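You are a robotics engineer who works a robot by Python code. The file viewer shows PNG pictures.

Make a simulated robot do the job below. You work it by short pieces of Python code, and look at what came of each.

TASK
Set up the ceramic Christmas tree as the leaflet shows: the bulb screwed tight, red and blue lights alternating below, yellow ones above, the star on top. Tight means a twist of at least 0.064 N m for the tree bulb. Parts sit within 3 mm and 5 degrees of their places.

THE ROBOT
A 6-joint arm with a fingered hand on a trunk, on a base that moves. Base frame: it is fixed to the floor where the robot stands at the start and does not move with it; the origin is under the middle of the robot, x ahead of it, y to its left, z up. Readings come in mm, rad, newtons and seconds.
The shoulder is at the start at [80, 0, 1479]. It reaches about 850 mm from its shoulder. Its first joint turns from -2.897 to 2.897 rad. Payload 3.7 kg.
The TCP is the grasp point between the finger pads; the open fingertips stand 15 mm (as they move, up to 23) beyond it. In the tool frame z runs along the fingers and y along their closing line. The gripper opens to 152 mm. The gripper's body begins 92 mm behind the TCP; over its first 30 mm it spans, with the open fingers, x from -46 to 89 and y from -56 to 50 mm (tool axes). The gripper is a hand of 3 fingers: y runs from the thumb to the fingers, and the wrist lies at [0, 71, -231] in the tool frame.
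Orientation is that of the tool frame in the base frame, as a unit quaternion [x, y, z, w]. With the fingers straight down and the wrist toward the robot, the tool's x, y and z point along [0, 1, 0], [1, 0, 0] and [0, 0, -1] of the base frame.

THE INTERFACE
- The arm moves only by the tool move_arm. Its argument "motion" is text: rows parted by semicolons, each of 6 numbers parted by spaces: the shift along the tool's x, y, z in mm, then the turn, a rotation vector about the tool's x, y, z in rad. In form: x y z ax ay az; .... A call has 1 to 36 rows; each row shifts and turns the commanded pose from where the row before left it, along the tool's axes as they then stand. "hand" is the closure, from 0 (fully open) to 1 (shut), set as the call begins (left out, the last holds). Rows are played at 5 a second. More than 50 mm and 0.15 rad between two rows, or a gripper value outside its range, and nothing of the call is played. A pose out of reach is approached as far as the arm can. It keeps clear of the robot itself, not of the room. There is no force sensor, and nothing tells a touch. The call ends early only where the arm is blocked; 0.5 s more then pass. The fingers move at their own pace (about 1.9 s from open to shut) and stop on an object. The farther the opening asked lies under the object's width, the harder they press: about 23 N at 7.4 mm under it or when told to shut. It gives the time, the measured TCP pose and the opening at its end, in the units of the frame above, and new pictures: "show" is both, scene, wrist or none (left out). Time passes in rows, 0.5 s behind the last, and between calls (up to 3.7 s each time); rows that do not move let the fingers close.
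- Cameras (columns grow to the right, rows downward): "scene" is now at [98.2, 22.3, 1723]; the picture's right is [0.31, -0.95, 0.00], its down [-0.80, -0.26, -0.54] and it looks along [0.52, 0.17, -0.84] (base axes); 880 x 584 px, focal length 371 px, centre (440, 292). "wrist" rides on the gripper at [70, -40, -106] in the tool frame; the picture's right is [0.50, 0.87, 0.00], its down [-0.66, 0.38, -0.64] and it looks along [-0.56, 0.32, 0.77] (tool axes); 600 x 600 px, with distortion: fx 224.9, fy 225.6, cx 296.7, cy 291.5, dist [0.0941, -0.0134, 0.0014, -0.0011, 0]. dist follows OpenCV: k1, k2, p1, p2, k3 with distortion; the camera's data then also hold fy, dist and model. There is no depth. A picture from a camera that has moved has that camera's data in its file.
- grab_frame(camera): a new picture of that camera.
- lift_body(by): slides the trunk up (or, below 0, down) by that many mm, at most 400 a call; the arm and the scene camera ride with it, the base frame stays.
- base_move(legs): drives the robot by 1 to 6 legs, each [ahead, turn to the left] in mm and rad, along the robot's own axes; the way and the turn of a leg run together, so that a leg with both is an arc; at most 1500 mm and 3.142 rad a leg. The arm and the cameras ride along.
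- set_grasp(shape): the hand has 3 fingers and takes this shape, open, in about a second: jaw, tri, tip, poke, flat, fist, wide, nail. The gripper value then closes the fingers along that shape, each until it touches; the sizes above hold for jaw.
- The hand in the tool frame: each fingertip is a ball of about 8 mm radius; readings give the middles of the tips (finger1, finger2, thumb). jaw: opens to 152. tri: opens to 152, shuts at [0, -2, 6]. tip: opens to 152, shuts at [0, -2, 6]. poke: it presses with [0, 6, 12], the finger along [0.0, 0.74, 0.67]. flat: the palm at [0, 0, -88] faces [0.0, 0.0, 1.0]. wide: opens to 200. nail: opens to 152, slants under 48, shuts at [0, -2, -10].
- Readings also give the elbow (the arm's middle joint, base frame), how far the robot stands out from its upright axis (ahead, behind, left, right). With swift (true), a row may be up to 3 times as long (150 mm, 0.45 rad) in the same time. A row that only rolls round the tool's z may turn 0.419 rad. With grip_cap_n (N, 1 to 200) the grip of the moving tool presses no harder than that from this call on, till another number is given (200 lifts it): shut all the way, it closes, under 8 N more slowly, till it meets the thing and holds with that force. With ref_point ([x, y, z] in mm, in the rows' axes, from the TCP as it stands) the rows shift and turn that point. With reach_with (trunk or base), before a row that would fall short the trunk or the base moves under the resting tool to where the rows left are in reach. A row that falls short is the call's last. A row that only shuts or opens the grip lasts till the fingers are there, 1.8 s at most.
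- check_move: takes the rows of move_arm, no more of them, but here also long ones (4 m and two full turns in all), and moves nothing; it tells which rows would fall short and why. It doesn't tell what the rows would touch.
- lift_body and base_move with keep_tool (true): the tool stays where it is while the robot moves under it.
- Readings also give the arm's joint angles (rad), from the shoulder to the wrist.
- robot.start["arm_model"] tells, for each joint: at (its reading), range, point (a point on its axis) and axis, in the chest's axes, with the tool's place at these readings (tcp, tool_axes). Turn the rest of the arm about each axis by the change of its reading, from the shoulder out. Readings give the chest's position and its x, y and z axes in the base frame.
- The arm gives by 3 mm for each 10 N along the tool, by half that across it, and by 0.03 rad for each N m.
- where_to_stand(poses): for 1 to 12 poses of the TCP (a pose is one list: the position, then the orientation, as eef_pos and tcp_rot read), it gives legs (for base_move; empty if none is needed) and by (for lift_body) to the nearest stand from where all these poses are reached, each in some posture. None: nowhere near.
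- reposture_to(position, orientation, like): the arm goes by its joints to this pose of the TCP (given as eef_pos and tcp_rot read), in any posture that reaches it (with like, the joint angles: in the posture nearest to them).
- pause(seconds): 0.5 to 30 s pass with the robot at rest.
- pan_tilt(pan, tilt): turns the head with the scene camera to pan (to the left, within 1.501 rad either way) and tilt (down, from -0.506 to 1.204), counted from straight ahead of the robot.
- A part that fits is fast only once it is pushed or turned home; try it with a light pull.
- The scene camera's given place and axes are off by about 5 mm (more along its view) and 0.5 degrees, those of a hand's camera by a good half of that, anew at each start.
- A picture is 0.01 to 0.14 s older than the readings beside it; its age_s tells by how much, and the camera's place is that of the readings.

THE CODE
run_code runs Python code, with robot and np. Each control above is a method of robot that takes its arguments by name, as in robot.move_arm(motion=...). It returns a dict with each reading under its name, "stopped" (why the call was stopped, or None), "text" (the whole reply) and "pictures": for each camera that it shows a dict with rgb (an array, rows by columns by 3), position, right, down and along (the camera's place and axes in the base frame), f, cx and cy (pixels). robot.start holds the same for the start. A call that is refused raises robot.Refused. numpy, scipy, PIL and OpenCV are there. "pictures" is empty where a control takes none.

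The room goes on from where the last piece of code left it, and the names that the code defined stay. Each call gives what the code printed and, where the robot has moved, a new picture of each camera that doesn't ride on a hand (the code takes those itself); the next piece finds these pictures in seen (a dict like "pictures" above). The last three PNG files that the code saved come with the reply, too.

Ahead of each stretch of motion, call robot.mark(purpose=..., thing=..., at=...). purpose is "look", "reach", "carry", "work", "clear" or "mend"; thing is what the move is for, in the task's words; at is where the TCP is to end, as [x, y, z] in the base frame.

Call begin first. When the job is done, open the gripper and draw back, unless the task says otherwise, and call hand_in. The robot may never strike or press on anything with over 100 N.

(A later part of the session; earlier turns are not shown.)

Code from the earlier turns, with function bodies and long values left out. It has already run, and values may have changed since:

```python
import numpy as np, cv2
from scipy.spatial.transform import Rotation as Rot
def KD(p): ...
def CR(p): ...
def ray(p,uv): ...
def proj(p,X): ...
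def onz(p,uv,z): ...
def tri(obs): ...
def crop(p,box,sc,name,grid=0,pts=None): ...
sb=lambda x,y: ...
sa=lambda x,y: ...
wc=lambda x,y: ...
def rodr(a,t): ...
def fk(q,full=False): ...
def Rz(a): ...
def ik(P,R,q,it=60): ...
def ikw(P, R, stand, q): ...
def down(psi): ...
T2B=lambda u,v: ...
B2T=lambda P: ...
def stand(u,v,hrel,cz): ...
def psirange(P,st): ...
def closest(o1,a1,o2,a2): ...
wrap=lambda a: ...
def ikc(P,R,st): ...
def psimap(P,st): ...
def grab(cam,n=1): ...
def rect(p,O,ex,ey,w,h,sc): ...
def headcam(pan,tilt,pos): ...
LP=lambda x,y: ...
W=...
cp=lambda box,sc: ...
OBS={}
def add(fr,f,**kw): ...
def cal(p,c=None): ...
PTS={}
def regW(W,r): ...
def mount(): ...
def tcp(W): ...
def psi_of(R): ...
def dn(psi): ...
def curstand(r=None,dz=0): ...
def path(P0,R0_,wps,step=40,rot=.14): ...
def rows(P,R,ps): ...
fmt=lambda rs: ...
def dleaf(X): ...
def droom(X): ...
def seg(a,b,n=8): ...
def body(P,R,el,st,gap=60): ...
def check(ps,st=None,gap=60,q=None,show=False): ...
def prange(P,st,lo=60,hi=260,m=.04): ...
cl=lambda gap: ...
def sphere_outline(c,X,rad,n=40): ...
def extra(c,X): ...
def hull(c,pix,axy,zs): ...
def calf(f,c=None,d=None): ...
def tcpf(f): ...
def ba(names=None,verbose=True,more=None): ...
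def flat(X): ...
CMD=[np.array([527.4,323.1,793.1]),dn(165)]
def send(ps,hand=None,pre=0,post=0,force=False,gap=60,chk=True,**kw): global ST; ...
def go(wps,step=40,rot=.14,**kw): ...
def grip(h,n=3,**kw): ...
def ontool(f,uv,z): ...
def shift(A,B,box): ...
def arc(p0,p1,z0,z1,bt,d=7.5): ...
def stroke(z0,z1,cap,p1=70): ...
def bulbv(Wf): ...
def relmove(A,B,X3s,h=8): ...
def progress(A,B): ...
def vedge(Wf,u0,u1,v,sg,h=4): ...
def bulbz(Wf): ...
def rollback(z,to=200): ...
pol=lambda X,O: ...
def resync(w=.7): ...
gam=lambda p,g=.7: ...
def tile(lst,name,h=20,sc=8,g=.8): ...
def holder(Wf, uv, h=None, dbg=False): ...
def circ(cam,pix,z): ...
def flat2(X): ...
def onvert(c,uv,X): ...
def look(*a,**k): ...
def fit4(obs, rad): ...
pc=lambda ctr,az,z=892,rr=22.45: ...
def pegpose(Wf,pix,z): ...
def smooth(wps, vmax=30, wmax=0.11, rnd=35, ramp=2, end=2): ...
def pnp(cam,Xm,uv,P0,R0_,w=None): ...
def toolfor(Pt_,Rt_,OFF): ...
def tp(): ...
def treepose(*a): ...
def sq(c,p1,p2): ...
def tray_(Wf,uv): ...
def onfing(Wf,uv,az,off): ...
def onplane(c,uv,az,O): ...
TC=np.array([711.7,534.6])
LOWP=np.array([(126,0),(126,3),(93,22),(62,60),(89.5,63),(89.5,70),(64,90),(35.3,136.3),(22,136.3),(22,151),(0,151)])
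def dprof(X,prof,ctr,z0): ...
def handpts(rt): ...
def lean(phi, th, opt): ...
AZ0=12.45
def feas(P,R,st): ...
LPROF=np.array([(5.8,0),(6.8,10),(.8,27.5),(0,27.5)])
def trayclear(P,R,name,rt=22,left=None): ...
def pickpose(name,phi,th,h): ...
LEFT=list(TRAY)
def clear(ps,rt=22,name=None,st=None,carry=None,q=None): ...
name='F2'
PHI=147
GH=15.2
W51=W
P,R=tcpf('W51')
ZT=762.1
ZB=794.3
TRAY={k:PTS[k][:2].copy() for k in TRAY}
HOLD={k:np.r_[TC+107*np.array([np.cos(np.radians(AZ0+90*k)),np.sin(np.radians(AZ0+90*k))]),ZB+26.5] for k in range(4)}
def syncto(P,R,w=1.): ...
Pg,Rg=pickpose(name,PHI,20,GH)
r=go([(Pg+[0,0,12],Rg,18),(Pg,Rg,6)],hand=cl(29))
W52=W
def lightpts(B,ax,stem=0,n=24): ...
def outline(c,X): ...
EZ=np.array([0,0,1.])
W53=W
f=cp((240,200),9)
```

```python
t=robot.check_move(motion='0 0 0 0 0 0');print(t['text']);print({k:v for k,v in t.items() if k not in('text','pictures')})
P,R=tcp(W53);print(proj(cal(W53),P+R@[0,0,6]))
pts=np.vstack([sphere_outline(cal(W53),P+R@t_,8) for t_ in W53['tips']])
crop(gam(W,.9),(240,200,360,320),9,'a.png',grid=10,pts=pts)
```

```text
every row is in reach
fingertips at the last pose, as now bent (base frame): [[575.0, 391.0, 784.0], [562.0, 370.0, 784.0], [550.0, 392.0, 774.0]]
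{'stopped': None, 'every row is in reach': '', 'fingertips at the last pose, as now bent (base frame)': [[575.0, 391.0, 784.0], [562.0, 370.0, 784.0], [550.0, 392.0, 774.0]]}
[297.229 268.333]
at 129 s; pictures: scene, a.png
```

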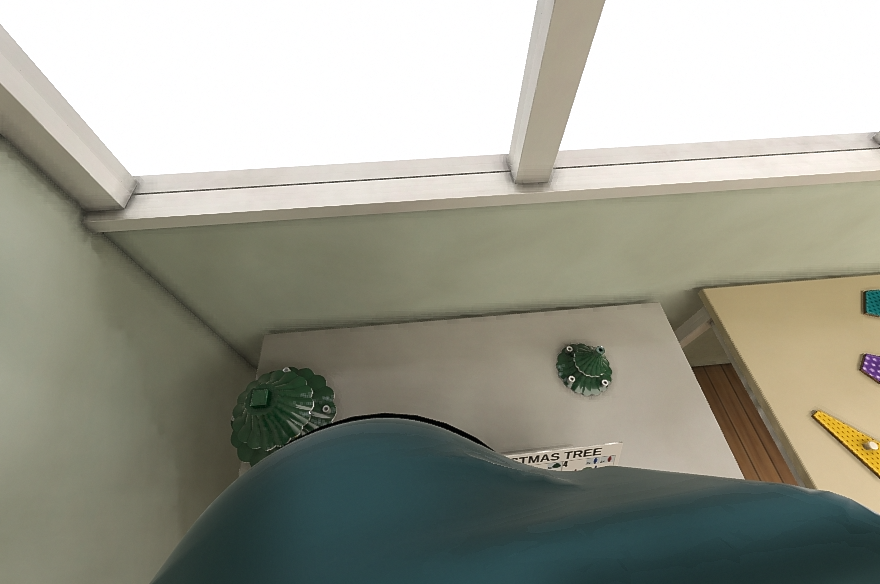

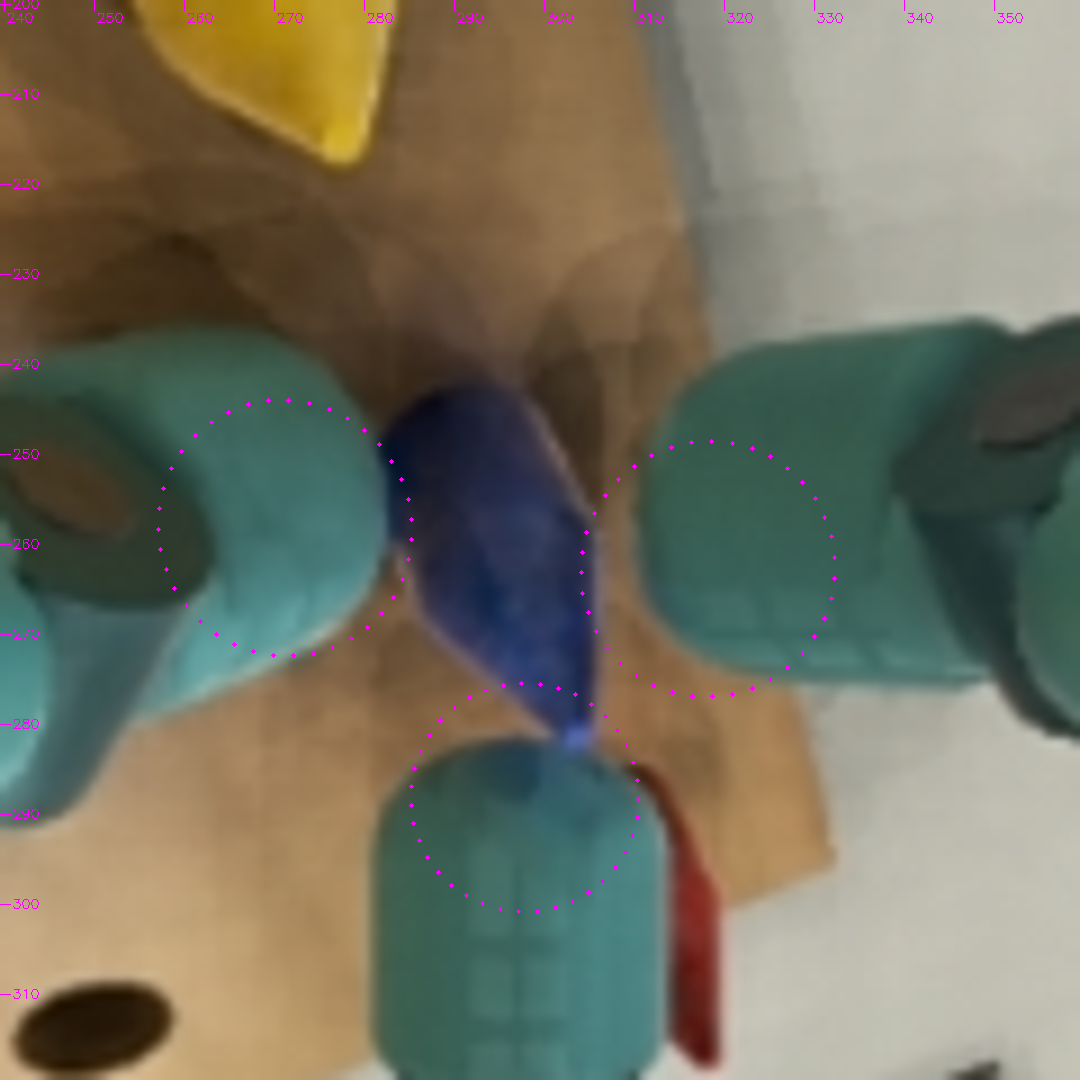

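```python
r=go([(CMD[0]+[0,0,-.8],CMD[1])],hand=1.0,post=2,grip_cap_n=8);look(r,save=None);W54=W
P,R=tcp(W);pts=np.vstack([sphere_outline(cal(W),P+R@t_,8,20) for t_ in W['tips']]+[outline(calf(W),lightpts(np.r_[TRAY[name],ZT],EZ))])
crop(gam(W,.9),(240,200,360,320),9,'a.png',grid=10,pts=pts)
```

```text
n 1 margin 0.83 leaflet 77 room 239 maxstep 0.01 q end [-0.82 -0.08  0.    1.35  0.36 -1.18  1.78]
W54 tcp [562.  383.2 782.3] read [561.3, 384.2, 782.3] psi 146.9 tilt 19.90 gap 7.6 tips [[9.6, 6.7, 5.9], [-11.2, 5.9, 6.0], [0.3, -11.7, 6.6]] t 130.2 stopped None
  cmd [562.8 383.  782.1] psi 147.0 cam-cmd [-0.8  0.2  0.2] [-0.3  2.2 -2.1] read-cmd [-1.5  1.2  0.2] [-1.3  1.2 -0.7]
at 130 s; pictures: scene, a.png
```

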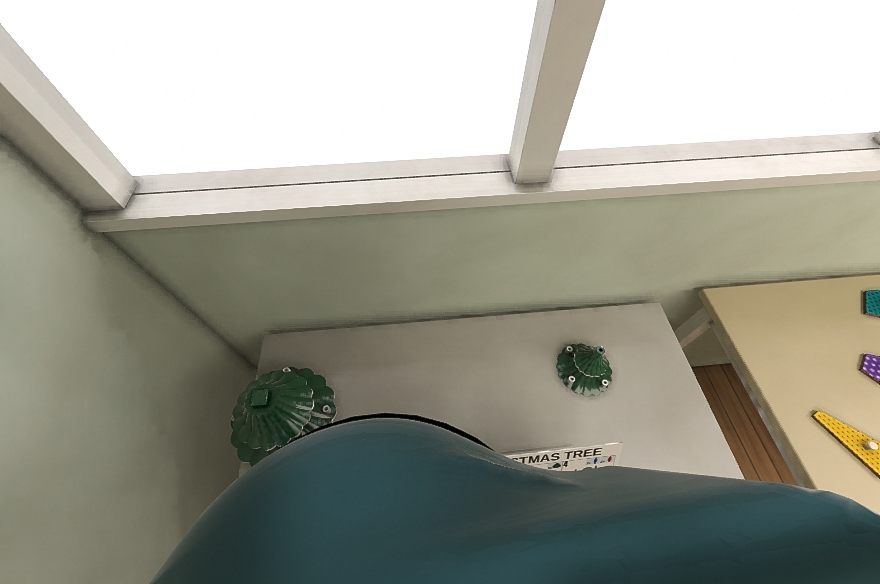

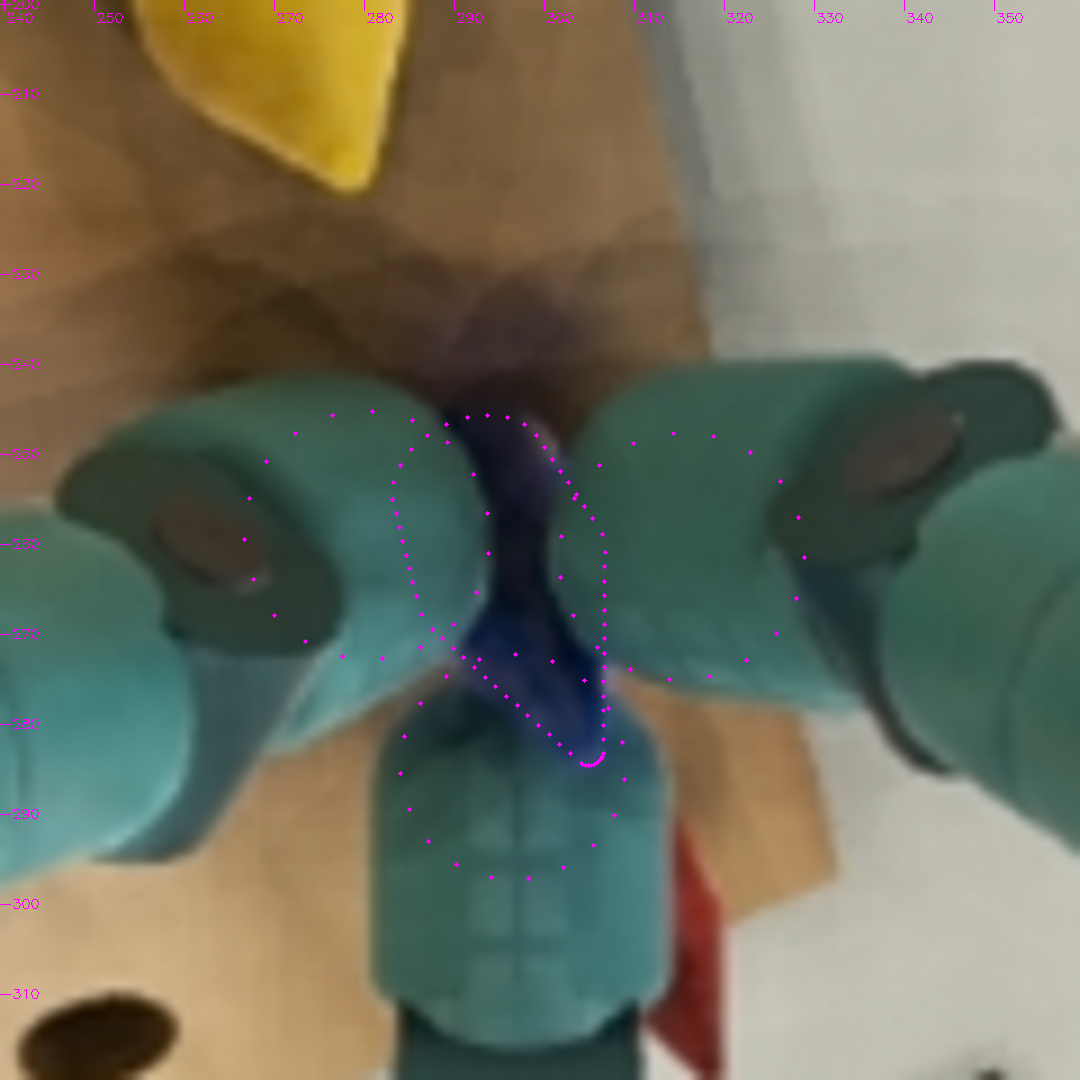

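```python
robot.mark(purpose='carry',thing='blue light',at=(HOLD[2]+[0,0,21]).tolist())
GR=tcp(W54)
r=go([(CMD[0]+[0,0,16],CMD[1],6),(CMD[0]+[0,0,50],CMD[1],20)]);look(r,save=None,n=5);W55=W
P,R=tcp(W);LB=GR[1].T@(np.r_[TRAY[name],ZT]-GR[0]);LA_=GR[1].T@EZ;print(LB,LA_)
pts=np.vstack([outline(calf(W),lightpts(P+R@LB,R@LA_)),proj(calf(W),[P+R@(LB-LA_*s) for s in(0,5,10,15)])])
crop(gam(W,.7),(255,210,345,300),12,'a.png',grid=10,pts=pts)
crop(gam(W,.7),(255,210,345,300),12,'b.png',grid=10)
```

```text
n 5 margin 0.64 leaflet 79 room 239 maxstep 0.09 q end [-0.82 -0.12  0.    1.6   0.34 -1.37  1.85]
W55 tcp [562.5 383.8 832.1] read [562.6, 384.7, 831.6] psi 146.9 tilt 20.00 gap 8.3 tips [[9.6, 6.7, 5.9], [-11.2, 5.9, 6.0], [0.3, -11.7, 6.6]] t 132.2 stopped None
  cmd [562.8 383.  832.1] psi 147.0 cam-cmd [-0.4  0.8 -0.1] [-0.4  0.3 -2.6] read-cmd [-0.2  1.7 -0.5] [-1.3  1.2 -0.7]
[ 0.263 -4.223 19.98 ] [-0.001  0.34  -0.94 ]
at 132 s; pictures: scene, a.png, b.png
```

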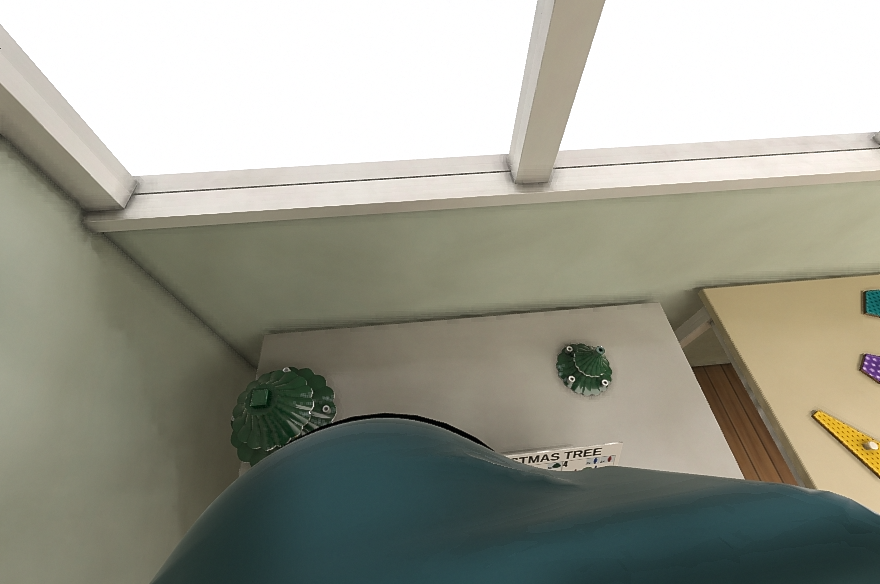

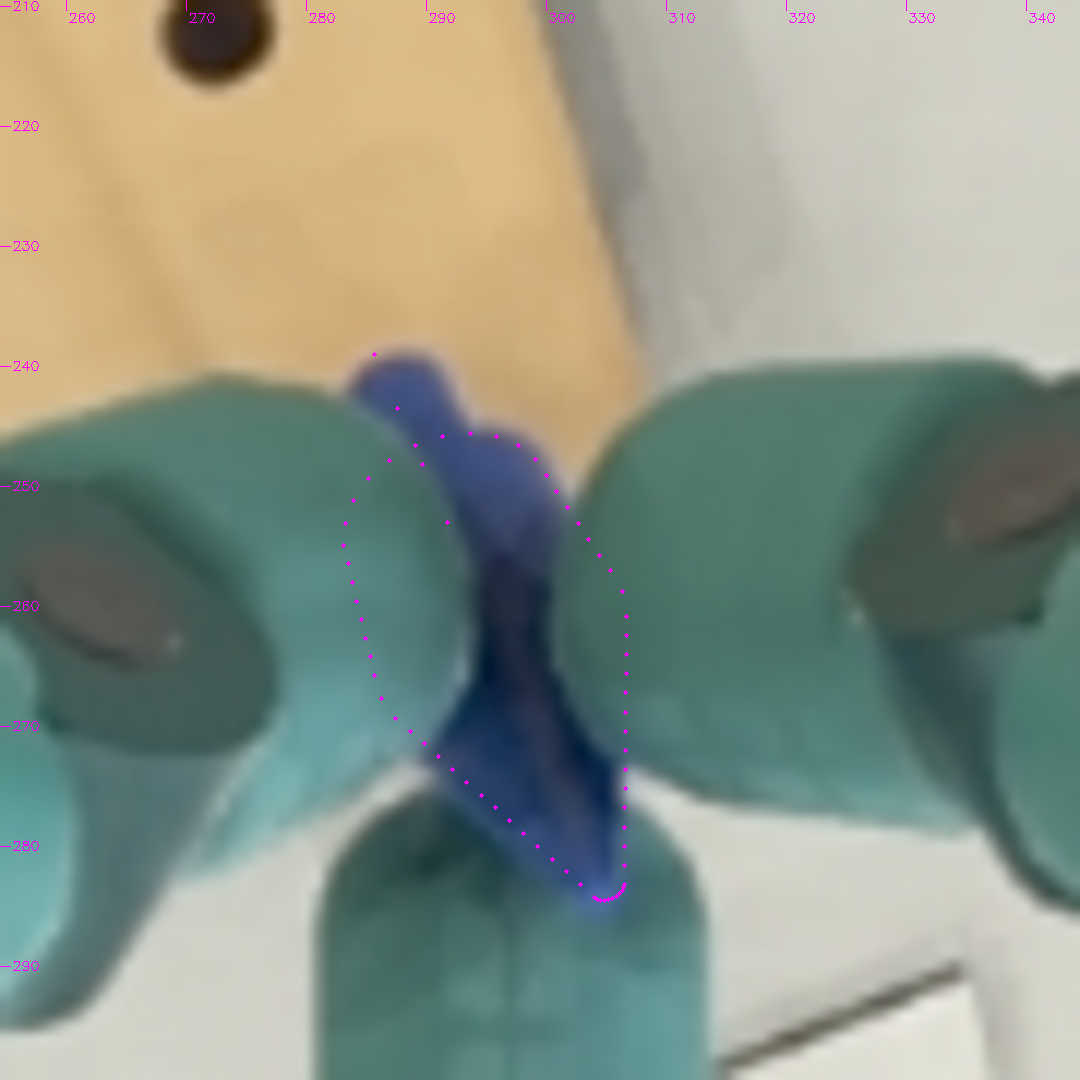

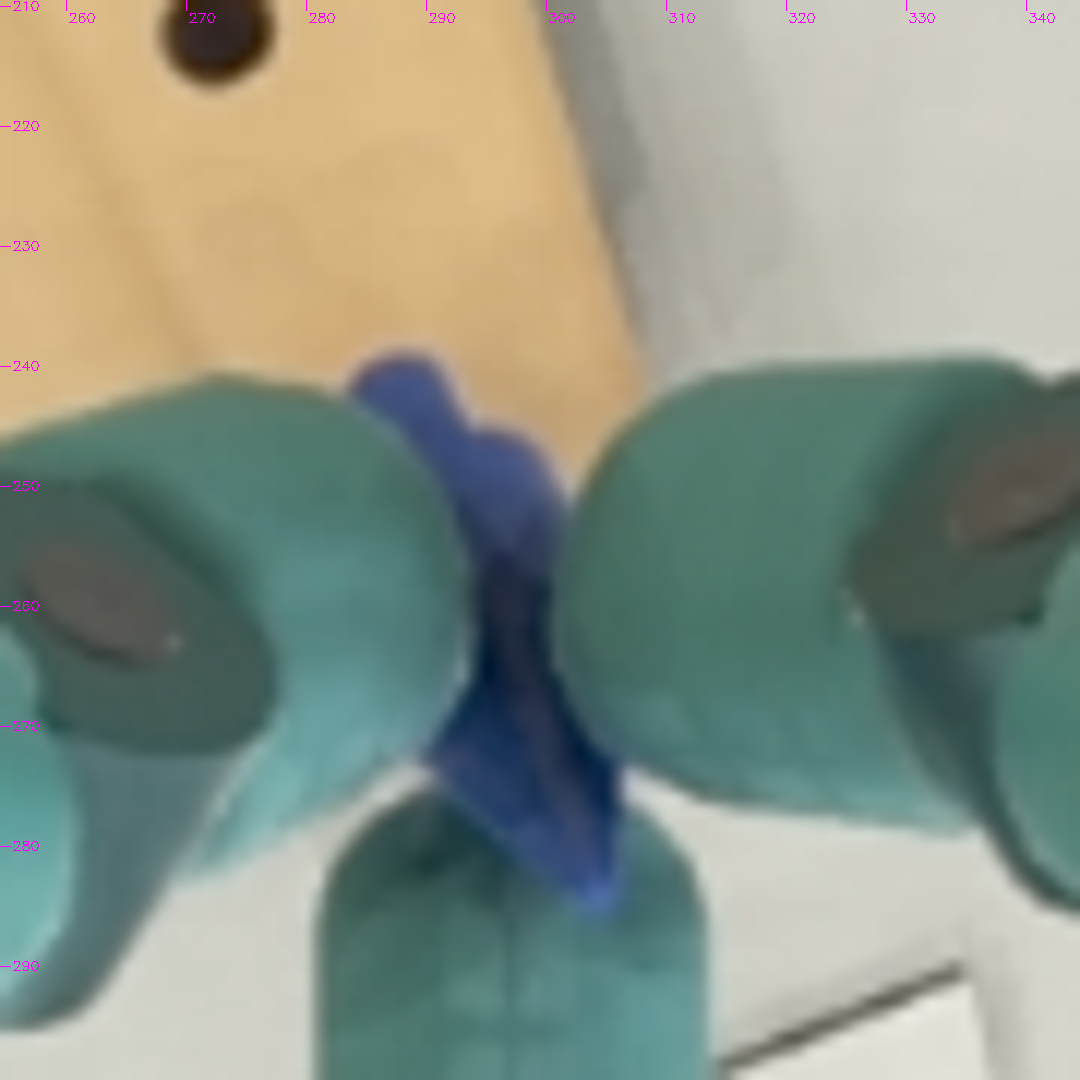

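```python
STEM=11.5
def placepose(H,phi,th,LB,up=0,out=0):
    R=lean(phi,th,0);return H+[0,0,up]+out*np.array([np.cos(np.radians(phi)),np.sin(np.radians(phi)),0])-R@LB,R
for th in(20,22,24):
  print(th,[ (up,round(float((dprof((lambda P,R:P+handpts(12.5)[:,:3]@R.T)(*placepose(HOLD[2],AZ0+180,th,LB,up)),LOWP,TC,ZB)-handpts(12.5)[:,3]).min()),1)) for up in(0,4,8,12,16,20,25,30)])
P,R=tcp(W55);print(onfing(W55,cp((255,210),12)(105,605),-90,10),onfing(W55,cp((255,210),12)(1025,490),30,10))
print(handpts(12.5)[[5,11,23,29]])
```

```text
20 [(0, 2.5), (4, 2.4), (8, 2.4), (12, 2.6), (16, 2.8), (20, 3.1), (25, 3.7), (30, 4.4)]
22 [(0, 3.7), (4, 3.6), (8, 3.6), (12, 3.7), (16, 3.8), (20, 4.0), (25, 4.4), (30, 5.0)]
24 [(0, 4.9), (4, 4.8), (8, 4.7), (12, 4.7), (16, 4.7), (20, 4.8), (25, 5.1), (30, 5.6)]
(np.float64(24.0), np.float64(-17.6)) (np.float64(29.1), np.float64(-13.2))
[[  0.    -24.328 -16.072  11.   ]
 [  0.    -49.404 -42.68   10.5  ]
 [ 24.839  14.341 -10.408  11.   ]
 [ 38.564  22.265 -42.28   10.5  ]]
at 132 s; pictures: none, as the robot has not moved
```

```python
LEFT.remove('F2');resync(.6)
def carried(LB,LA_): return np.array([np.r_[LB+LA_*s,r_] for s,r_ in((-9,3),(-4,3),(3,6),(10,7),(20,3.5))])
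k=2;phi=AZ0+90*k
Ph,Rh=placepose(HOLD[k],phi,20,LB,STEM+6)
ps=smooth([(placepose(HOLD[k],phi,20,LB,STEM+18,30)),(placepose(HOLD[k],phi,20,LB,STEM+14,0)),(Ph,Rh)],vmax=25,wmax=.12,rnd=8,ramp=1,end=2)
m=clear(ps,rt=12.5,carry=carried(LB,LA_));assert min(m.values())>1
r=send(ps);look(r,save='b.png',n=5);W56=W
P,R=tcp(W);c=calf(W)
def ring(H,rr,n=24): t=np.linspace(0,2*np.pi,n,endpoint=False);return H+np.c_[rr*np.cos(t),rr*np.sin(t),0*t]
pts=np.vstack([proj(c,ring(HOLD[k],7.85)),proj(c,[P+R@(LB-LA_*STEM),HOLD[k]])])
crop(gam(W,.8),(255,200,345,290),12,'a.png',grid=10,pts=pts)
```

```text
{'tree': 2.9, 'tray': 27.7, 'placed': 99.0, 'upper': 99.0}
n 10 margin 0.31 leaflet 98 room 157 maxstep 0.10 q end [-0.79  0.24  0.    1.26  0.31 -1.66  1.09]
W56 tcp [604.8 510.8 858.7] read [603.6, 509.7, 858.2] psi 192.4 tilt 19.84 gap 8.3 tips [[9.6, 6.7, 5.9], [-11.2, 5.9, 6.0], [0.3, -11.7, 6.6]] t 134.7 stopped None
  cmd [604.5 510.7 858.5] psi 192.4 cam-cmd [0.3 0.1 0.2] [-0.3  2.7 -0.9] read-cmd [-0.9 -1.  -0.3] [0.  4.5 0.1]
at 135 s; pictures: scene, b.png, a.png
```

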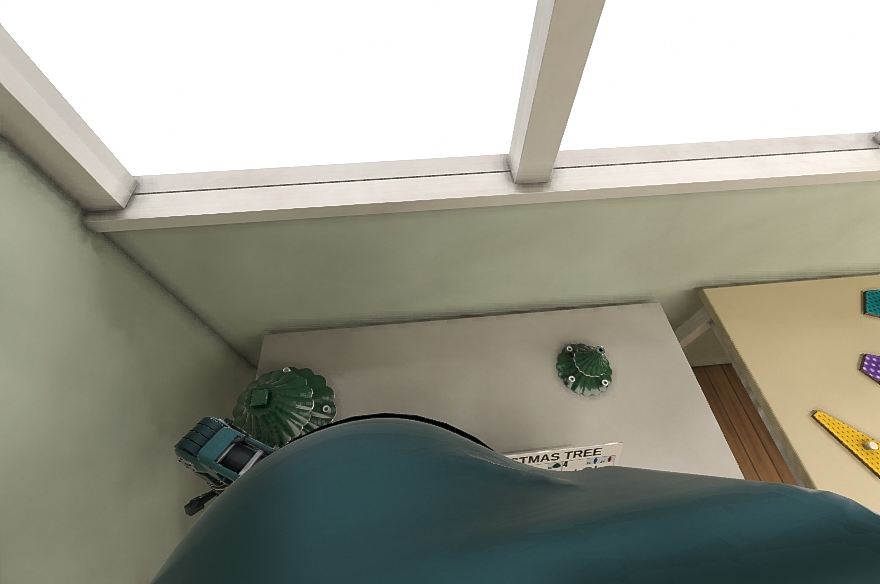

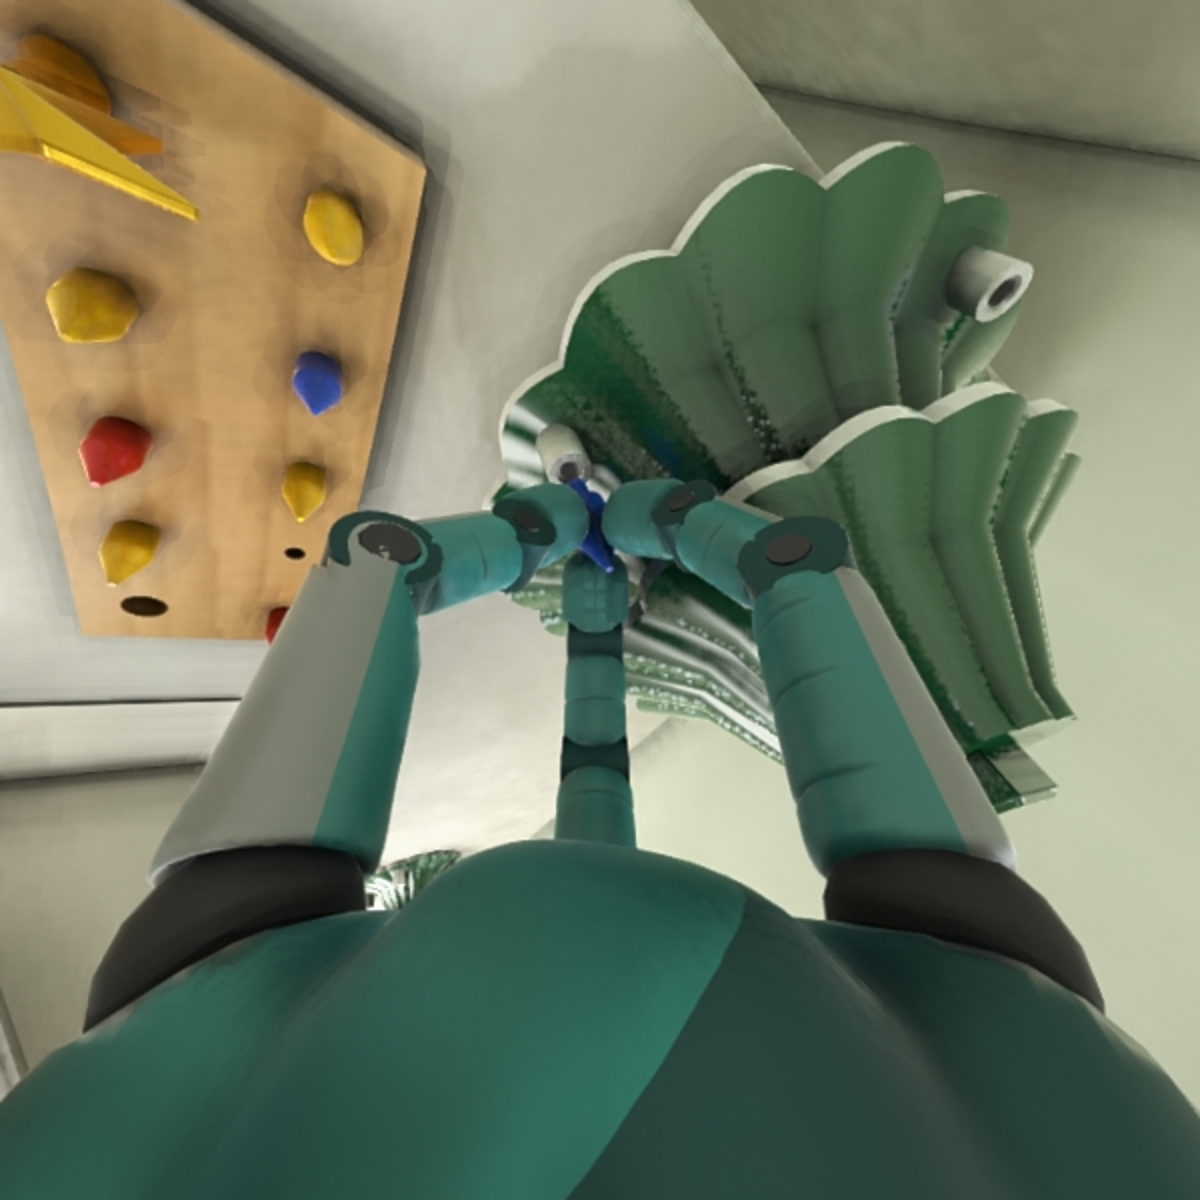

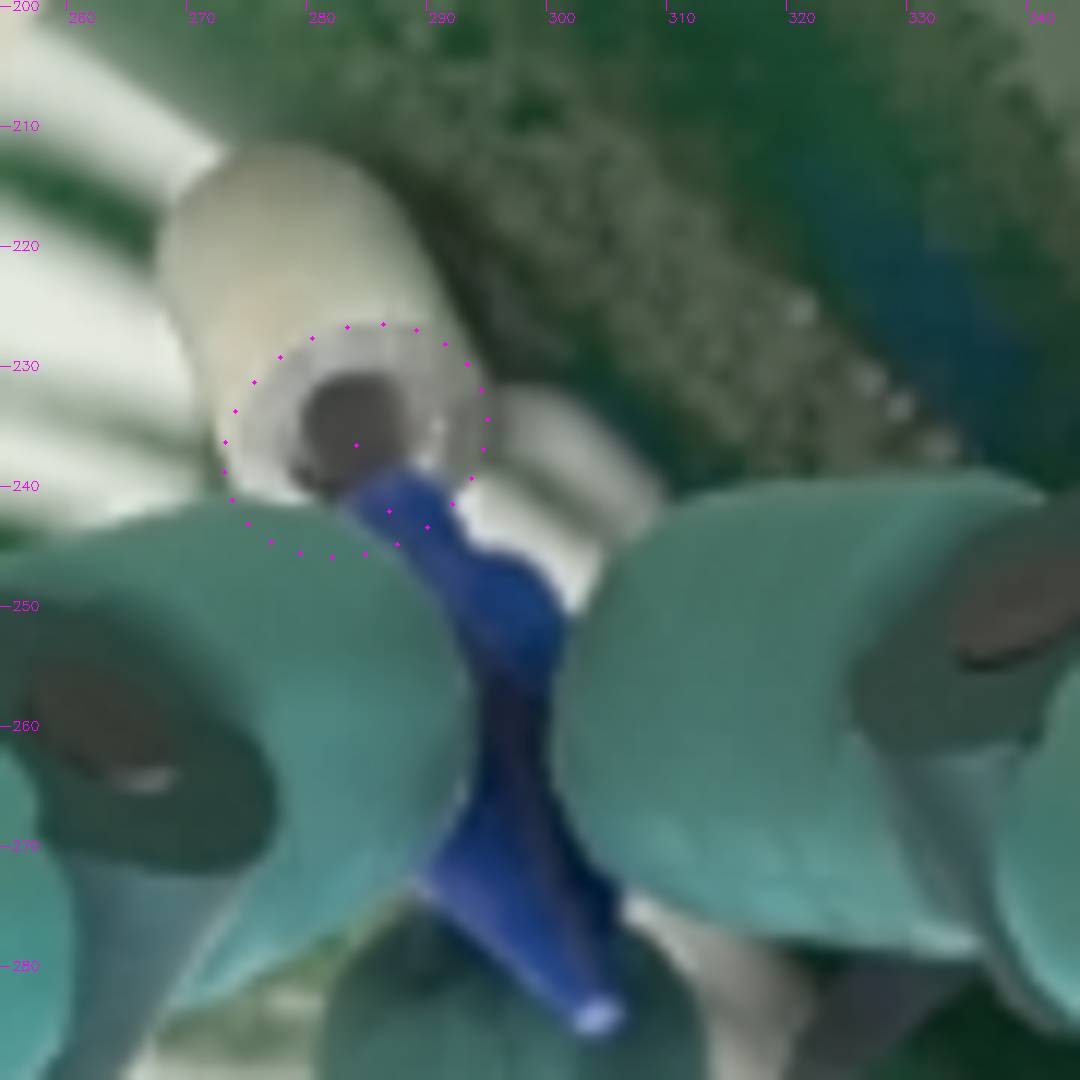

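```python
def view(W,H,name='a.png',extra=None):
    P,R=tcp(W);c=calf(W)
    pts=np.vstack([proj(c,ring(H,7.85)),proj(c,[P+R@(LB-LA_*STEM),P+R@(LB+LA_*27.5),H])])
    crop(gam(W,.8),(255,205,345,295),10,name,grid=10,pts=pts)
r=go([(CMD[0]+[0,0.2,-10],CMD[1],3.4)]);look(r,save=None,n=4);W57=W;view(W,HOLD[k]);print(shift(W56,W57,(294,268,312,290)))
```

```text
n 3 margin 0.36 leaflet 116 room 157 maxstep 0.02 q end [-0.79  0.25  0.    1.21  0.31 -1.62  1.07]
W57 tcp [603.8 511.3 849.8] read [604.0, 511.3, 849.6] psi 192.3 tilt 19.82 gap 8.5 tips [[9.6, 6.7, 5.9], [-10.2, 6.4, 5.9], [0.3, -11.7, 6.6]] t 135.7 stopped None
  cmd [604.5 510.9 848.5] psi 192.4 cam-cmd [-0.7  0.4  1.3] [ 1.9  3.6 -0.9] read-cmd [-0.5  0.4  1.1] [1.6 3.3 0.3]
(array([ 0.29, -0.01]), 0.972)
at 136 s; pictures: scene, a.png
```

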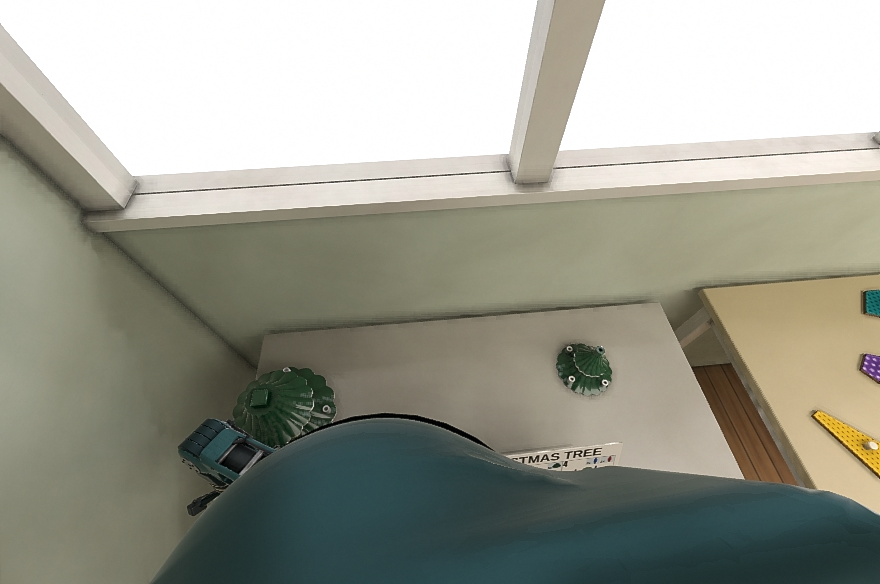

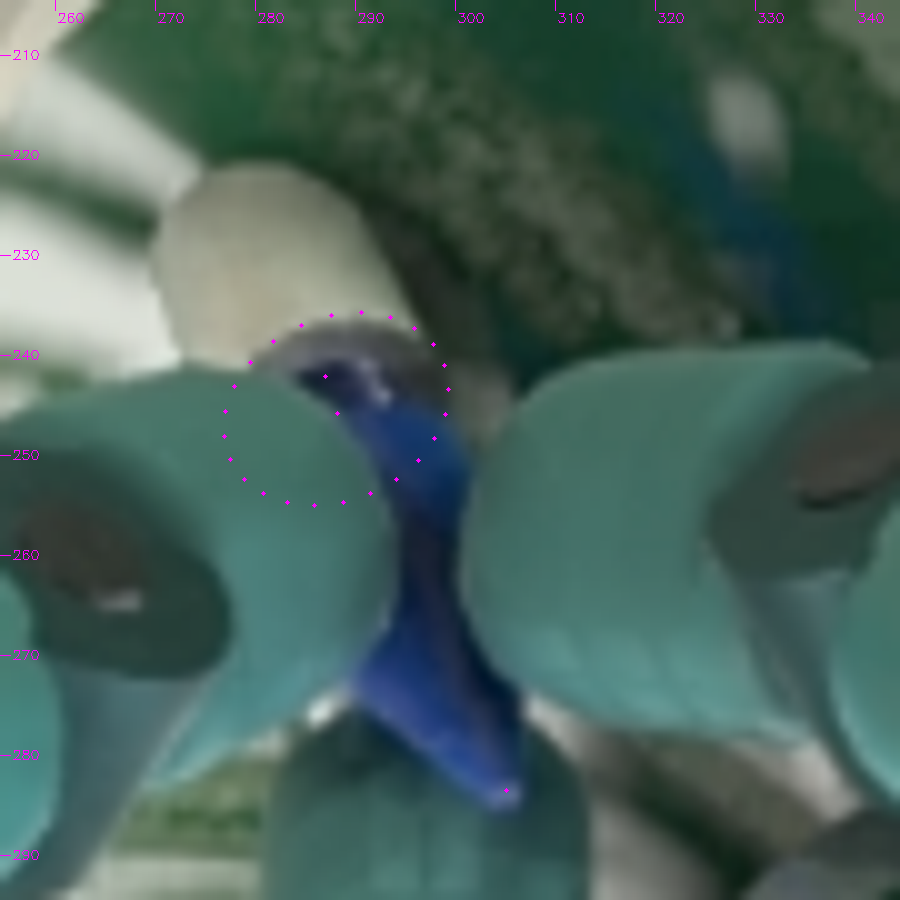

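```python
robot.mark(purpose='work',thing='blue light',at=[604,511,841])
r=go([(CMD[0]+[0,0,-10],CMD[1],2.5)]);look(r,save=None,n=4);W58=W;view(W,HOLD[k]);print(shift(W56,W,(294,268,312,290)))
P,R=tcp(W);print('light base above holder',(P+R@LB-HOLD[k]).round(1))
```

```text
n 4 margin 0.39 leaflet 117 room 157 maxstep 0.01 q end [-0.79  0.26  0.    1.16  0.31 -1.58  1.06]
W58 tcp [603.4 512.4 841.7] read [604.0, 512.1, 842.2] psi 192.3 tilt 19.92 gap 7.9 tips [[9.6, 6.7, 5.9], [-10.2, 6.4, 5.9], [-0.2, -10.8, 6.2]] t 137.0 stopped None
  cmd [604.5 510.9 838.5] psi 192.4 cam-cmd [-1.1  1.5  3.2] [ 3.1  2.1 -1.9] read-cmd [-0.5  1.2  3.7] [1.6 3.3 0.3]
(array([0.5 , 0.23]), 0.902)
light base above holder [-1.1  1.8  0.7]
at 137 s; pictures: scene, a.png
```

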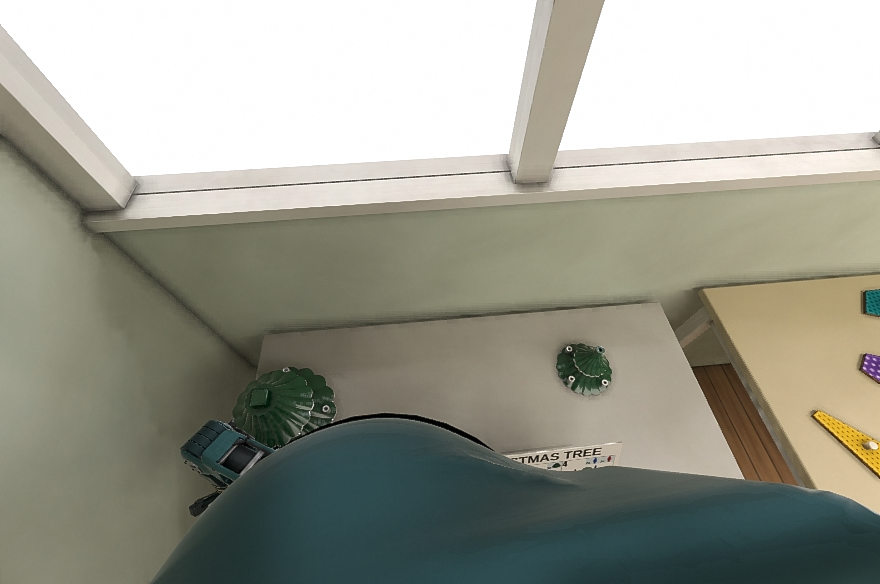

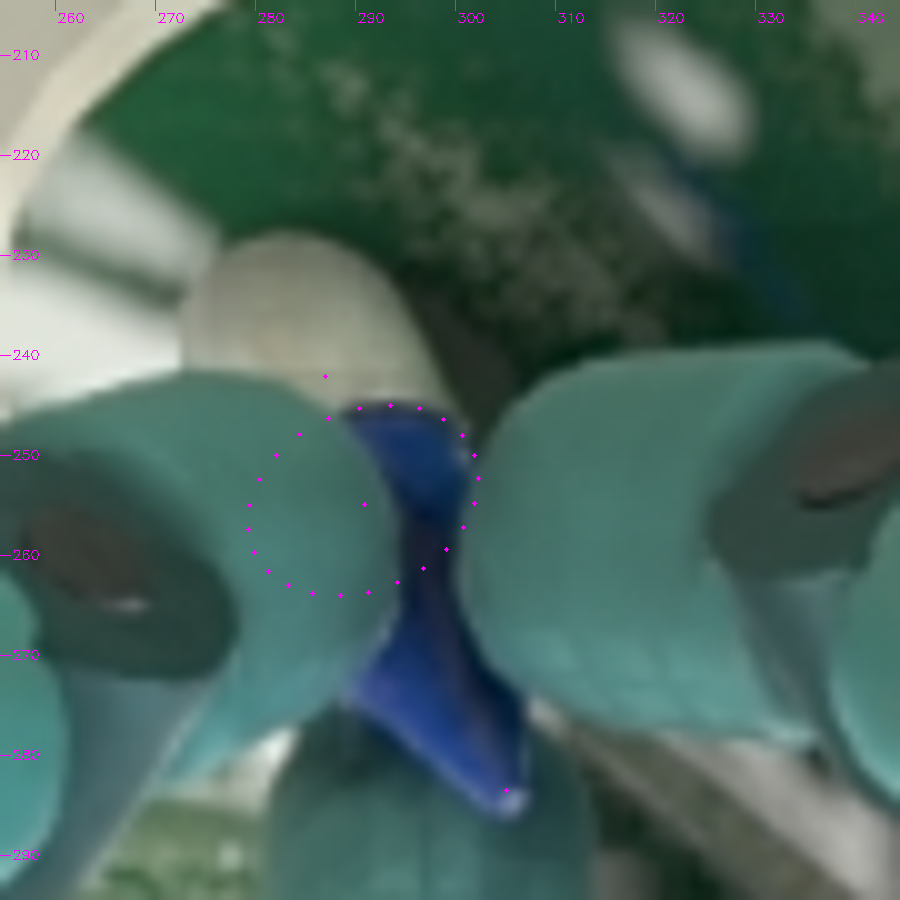

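```python
def track(A,B,X3s,h=9):
    cA=calf(A);cB=calf(B);out=[]
    a=cv2.cvtColor(A['rgb'],cv2.COLOR_RGB2GRAY).astype(np.float32);b=cv2.cvtColor(B['rgb'],cv2.COLOR_RGB2GRAY).astype(np.float32)
    for X in X3s:
        ua=proj(cA,X);ub=proj(cB,X);x0,y0=int(ua[0])-h,int(ua[1])-h
        M=np.array([[1,0,x0+ub[0]-ua[0]],[0,1,y0+ub[1]-ua[1]]],np.float32)
        try:
            cc,M=cv2.findTransformECC(a[y0:y0+2*h+1,x0:x0+2*h+1].copy(),b,M,cv2.MOTION_AFFINE,(3,100,1e-5),None,1)
            out.append((M@np.array([ua[0]-x0,ua[1]-y0,1])-ub).round(1).tolist()+[round(cc,2)])
        except cv2.error: out.append(None)
    return out
c=calf(W56)
print('tray',track(W56,W58,[PTS['F4'],PTS['F3'],PTS['N2'],PTS['tFL'],np.r_[TRAY['F2'],ZT]]))
print('tree',track(W56,W58,[HOLD[1],onz(c,(412,92),797),onz(c,(338,126),797),onz(c,(462,206),861),onz(c,(527,396),943)]))
P0=tcp(W58)[0]
r=go([(CMD[0]+[-.6,1.0,3.2],CMD[1]),(CMD[0]+[-.6,1.0,7],CMD[1],2)],grip_cap_n=1.5);look(r,save=None,n=4);W59=W;view(W,HOLD[k]);print(shift(W58,W,(294,268,312,290)),shift(W58,W,(270,222,300,244)))
```

```text
tray [[-1.8, -0.5, 0.99], [-2.7, 0.1, 0.76], [-2.2, -0.1, 0.97], [-1.7, -1.8, 1.0], [-1.9, -0.1, 0.98]]
tree [[1.1, -0.4, 0.96], [0.2, -1.3, 1.0], [-0.2, -1.1, 1.0], [2.2, 0.3, 0.95], [-14.0, -6.7, 0.74]]
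n 3 margin 0.40 leaflet 118 room 156 maxstep 0.01 q end [-0.79  0.26  0.    1.18  0.31 -1.61  1.07]
W59 tcp [603.6 512.9 846.5] read [603.0, 511.7, 846.6] psi 192.4 tilt 19.83 gap 8.3 tips [[11.5, 6.6, 7.5], [-10.9, 5.4, 6.7], [-0.4, -12.1, 6.2]] t 138.1 stopped None
  cmd [603.9 511.9 845.5] psi 192.4 cam-cmd [-0.3  1.   0.9] [ 0.4  3.  -0.9] read-cmd [-0.9 -0.2  1.1] [1.6 3.3 0.3]
(array([-0.07, -1.37]), 0.869) (array([-0.34, -2.8 ]), 0.935)
at 138 s; pictures: scene, a.png
```

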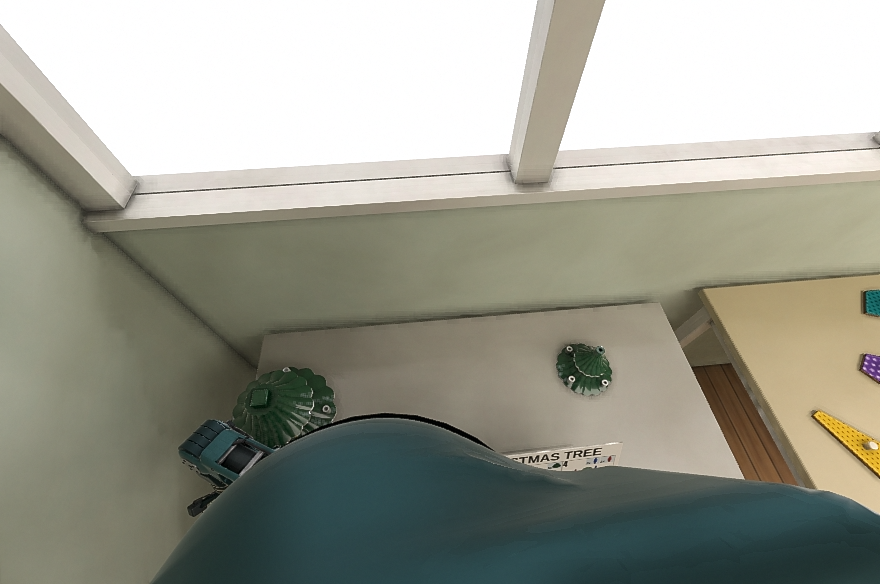

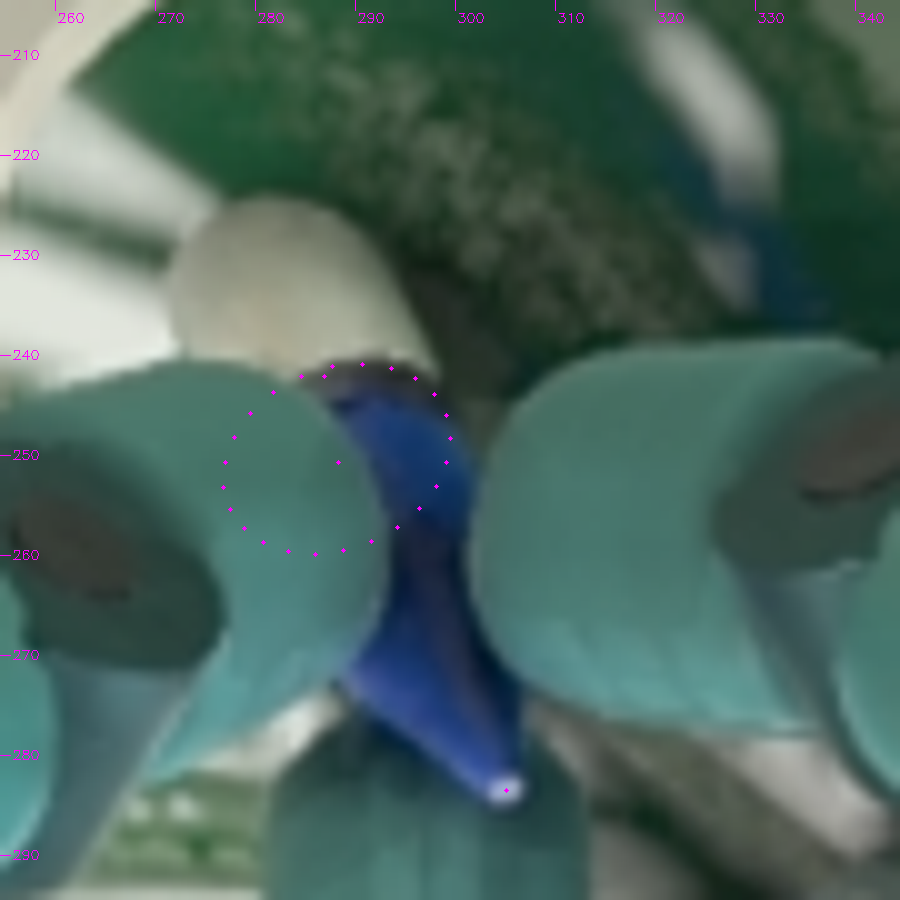

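```python
robot.mark(purpose='work',thing='blue light',at=[604,511,841])
P1=CMD[0].copy()
r=go([(P1+[0,0,9],CMD[1],4.5)],grip_cap_n=8,hand=1.0);look(r,save=None,n=4);W60=W;view(W,HOLD[k],'b.png')
```

```text
n 2 margin 0.36 leaflet 117 room 156 maxstep 0.02 q end [-0.79  0.24  0.    1.24  0.31 -1.65  1.08]
W60 tcp [604.8 512.2 854.5] read [603.5, 511.5, 855.8] psi 192.3 tilt 19.81 gap 8.1 tips [[9.6, 6.0, 6.1], [-9.9, 6.2, 5.8], [-0.4, -12.1, 6.2]] t 139.0 stopped None
  cmd [603.9 511.9 854.5] psi 192.4 cam-cmd [ 0.9  0.3 -0. ] [ 1.3  3.7 -1.7] read-cmd [-0.4 -0.4  1.3] [1.3 6.  0.3]
at 139 s; pictures: scene, b.png
```

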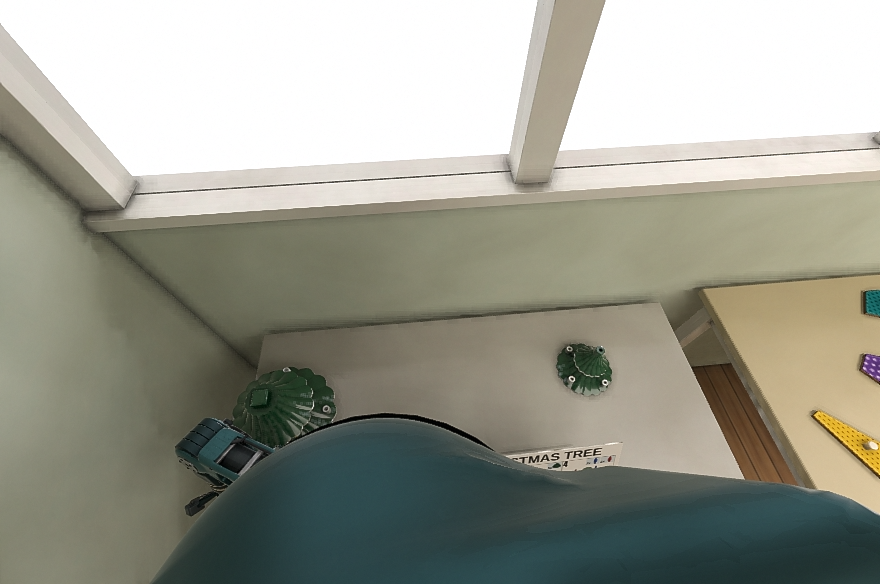

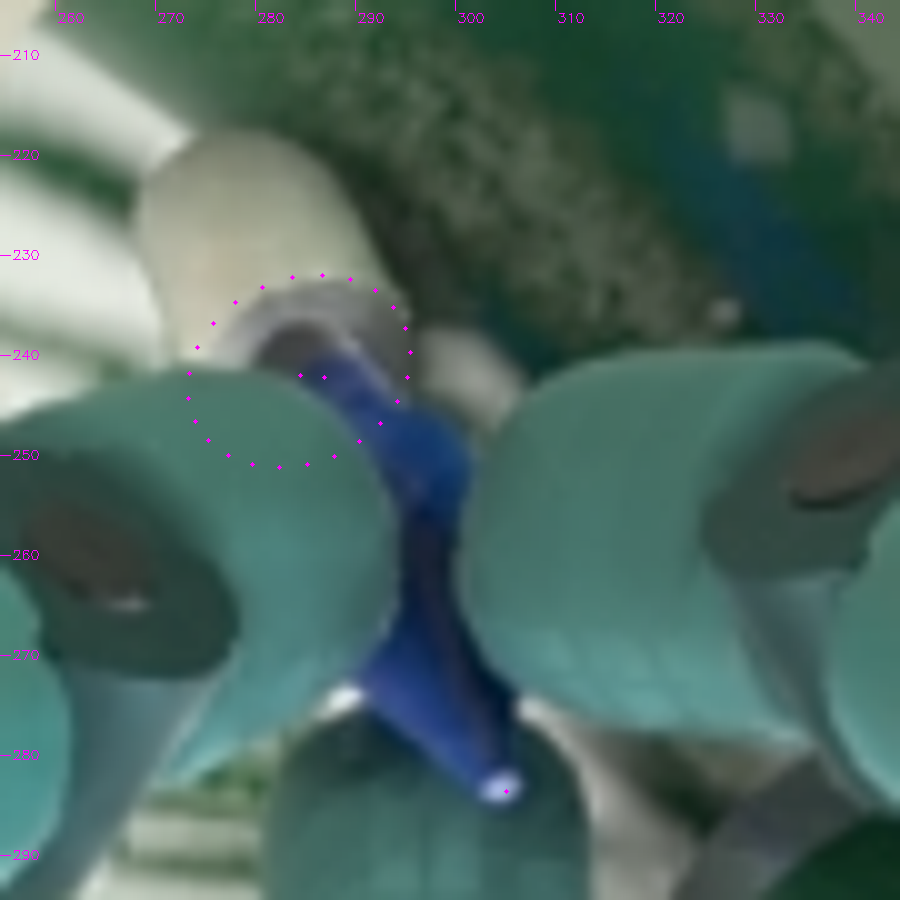

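```python
def offs(W,uvs,uvh,zs,zh):
    c=calf(W);a=onz(c,uvs,zs);b=onz(c,uvh,zh);return np.r_[(b-a)[:2],0]
P,R=tcp(W);zs=(P+R@(LB-LA_*STEM))[2];d=offs(W,(287.9,242.0),(284.3,242.4),zs,HOLD[k][2]);print(zs-HOLD[k][2],d)
d=np.array([d[0],d[1],0])*.8
P1=CMD[0].copy()
r=go([(P1+d,CMD[1]),(P1+d+[0,0,-7],CMD[1],3.5)]);look(r,save=None,n=3);view(W,HOLD[k],'a.png')
```

```text
1.9500019742080212 [-0.568 -2.377  0.   ]
n 3 margin 0.36 leaflet 116 room 157 maxstep 0.02 q end [-0.79  0.24  0.    1.21  0.31 -1.62  1.07]
W61 tcp [604.5 510.4 849.5] read [603.1, 511.8, 848.3] psi 192.3 tilt 20.00 gap 8.3 tips [[9.6, 6.0, 6.1], [-9.9, 6.2, 5.8], [-0.4, -12.1, 6.2]] t 139.9 stopped None
  cmd [603.4 510.  847.5] psi 192.4 cam-cmd [1.1 0.4 2. ] [ 1.6  0.3 -2.6] read-cmd [-0.3  1.8  0.8] [1.6 3.3 0.3]
at 140 s; pictures: scene, a.png
```

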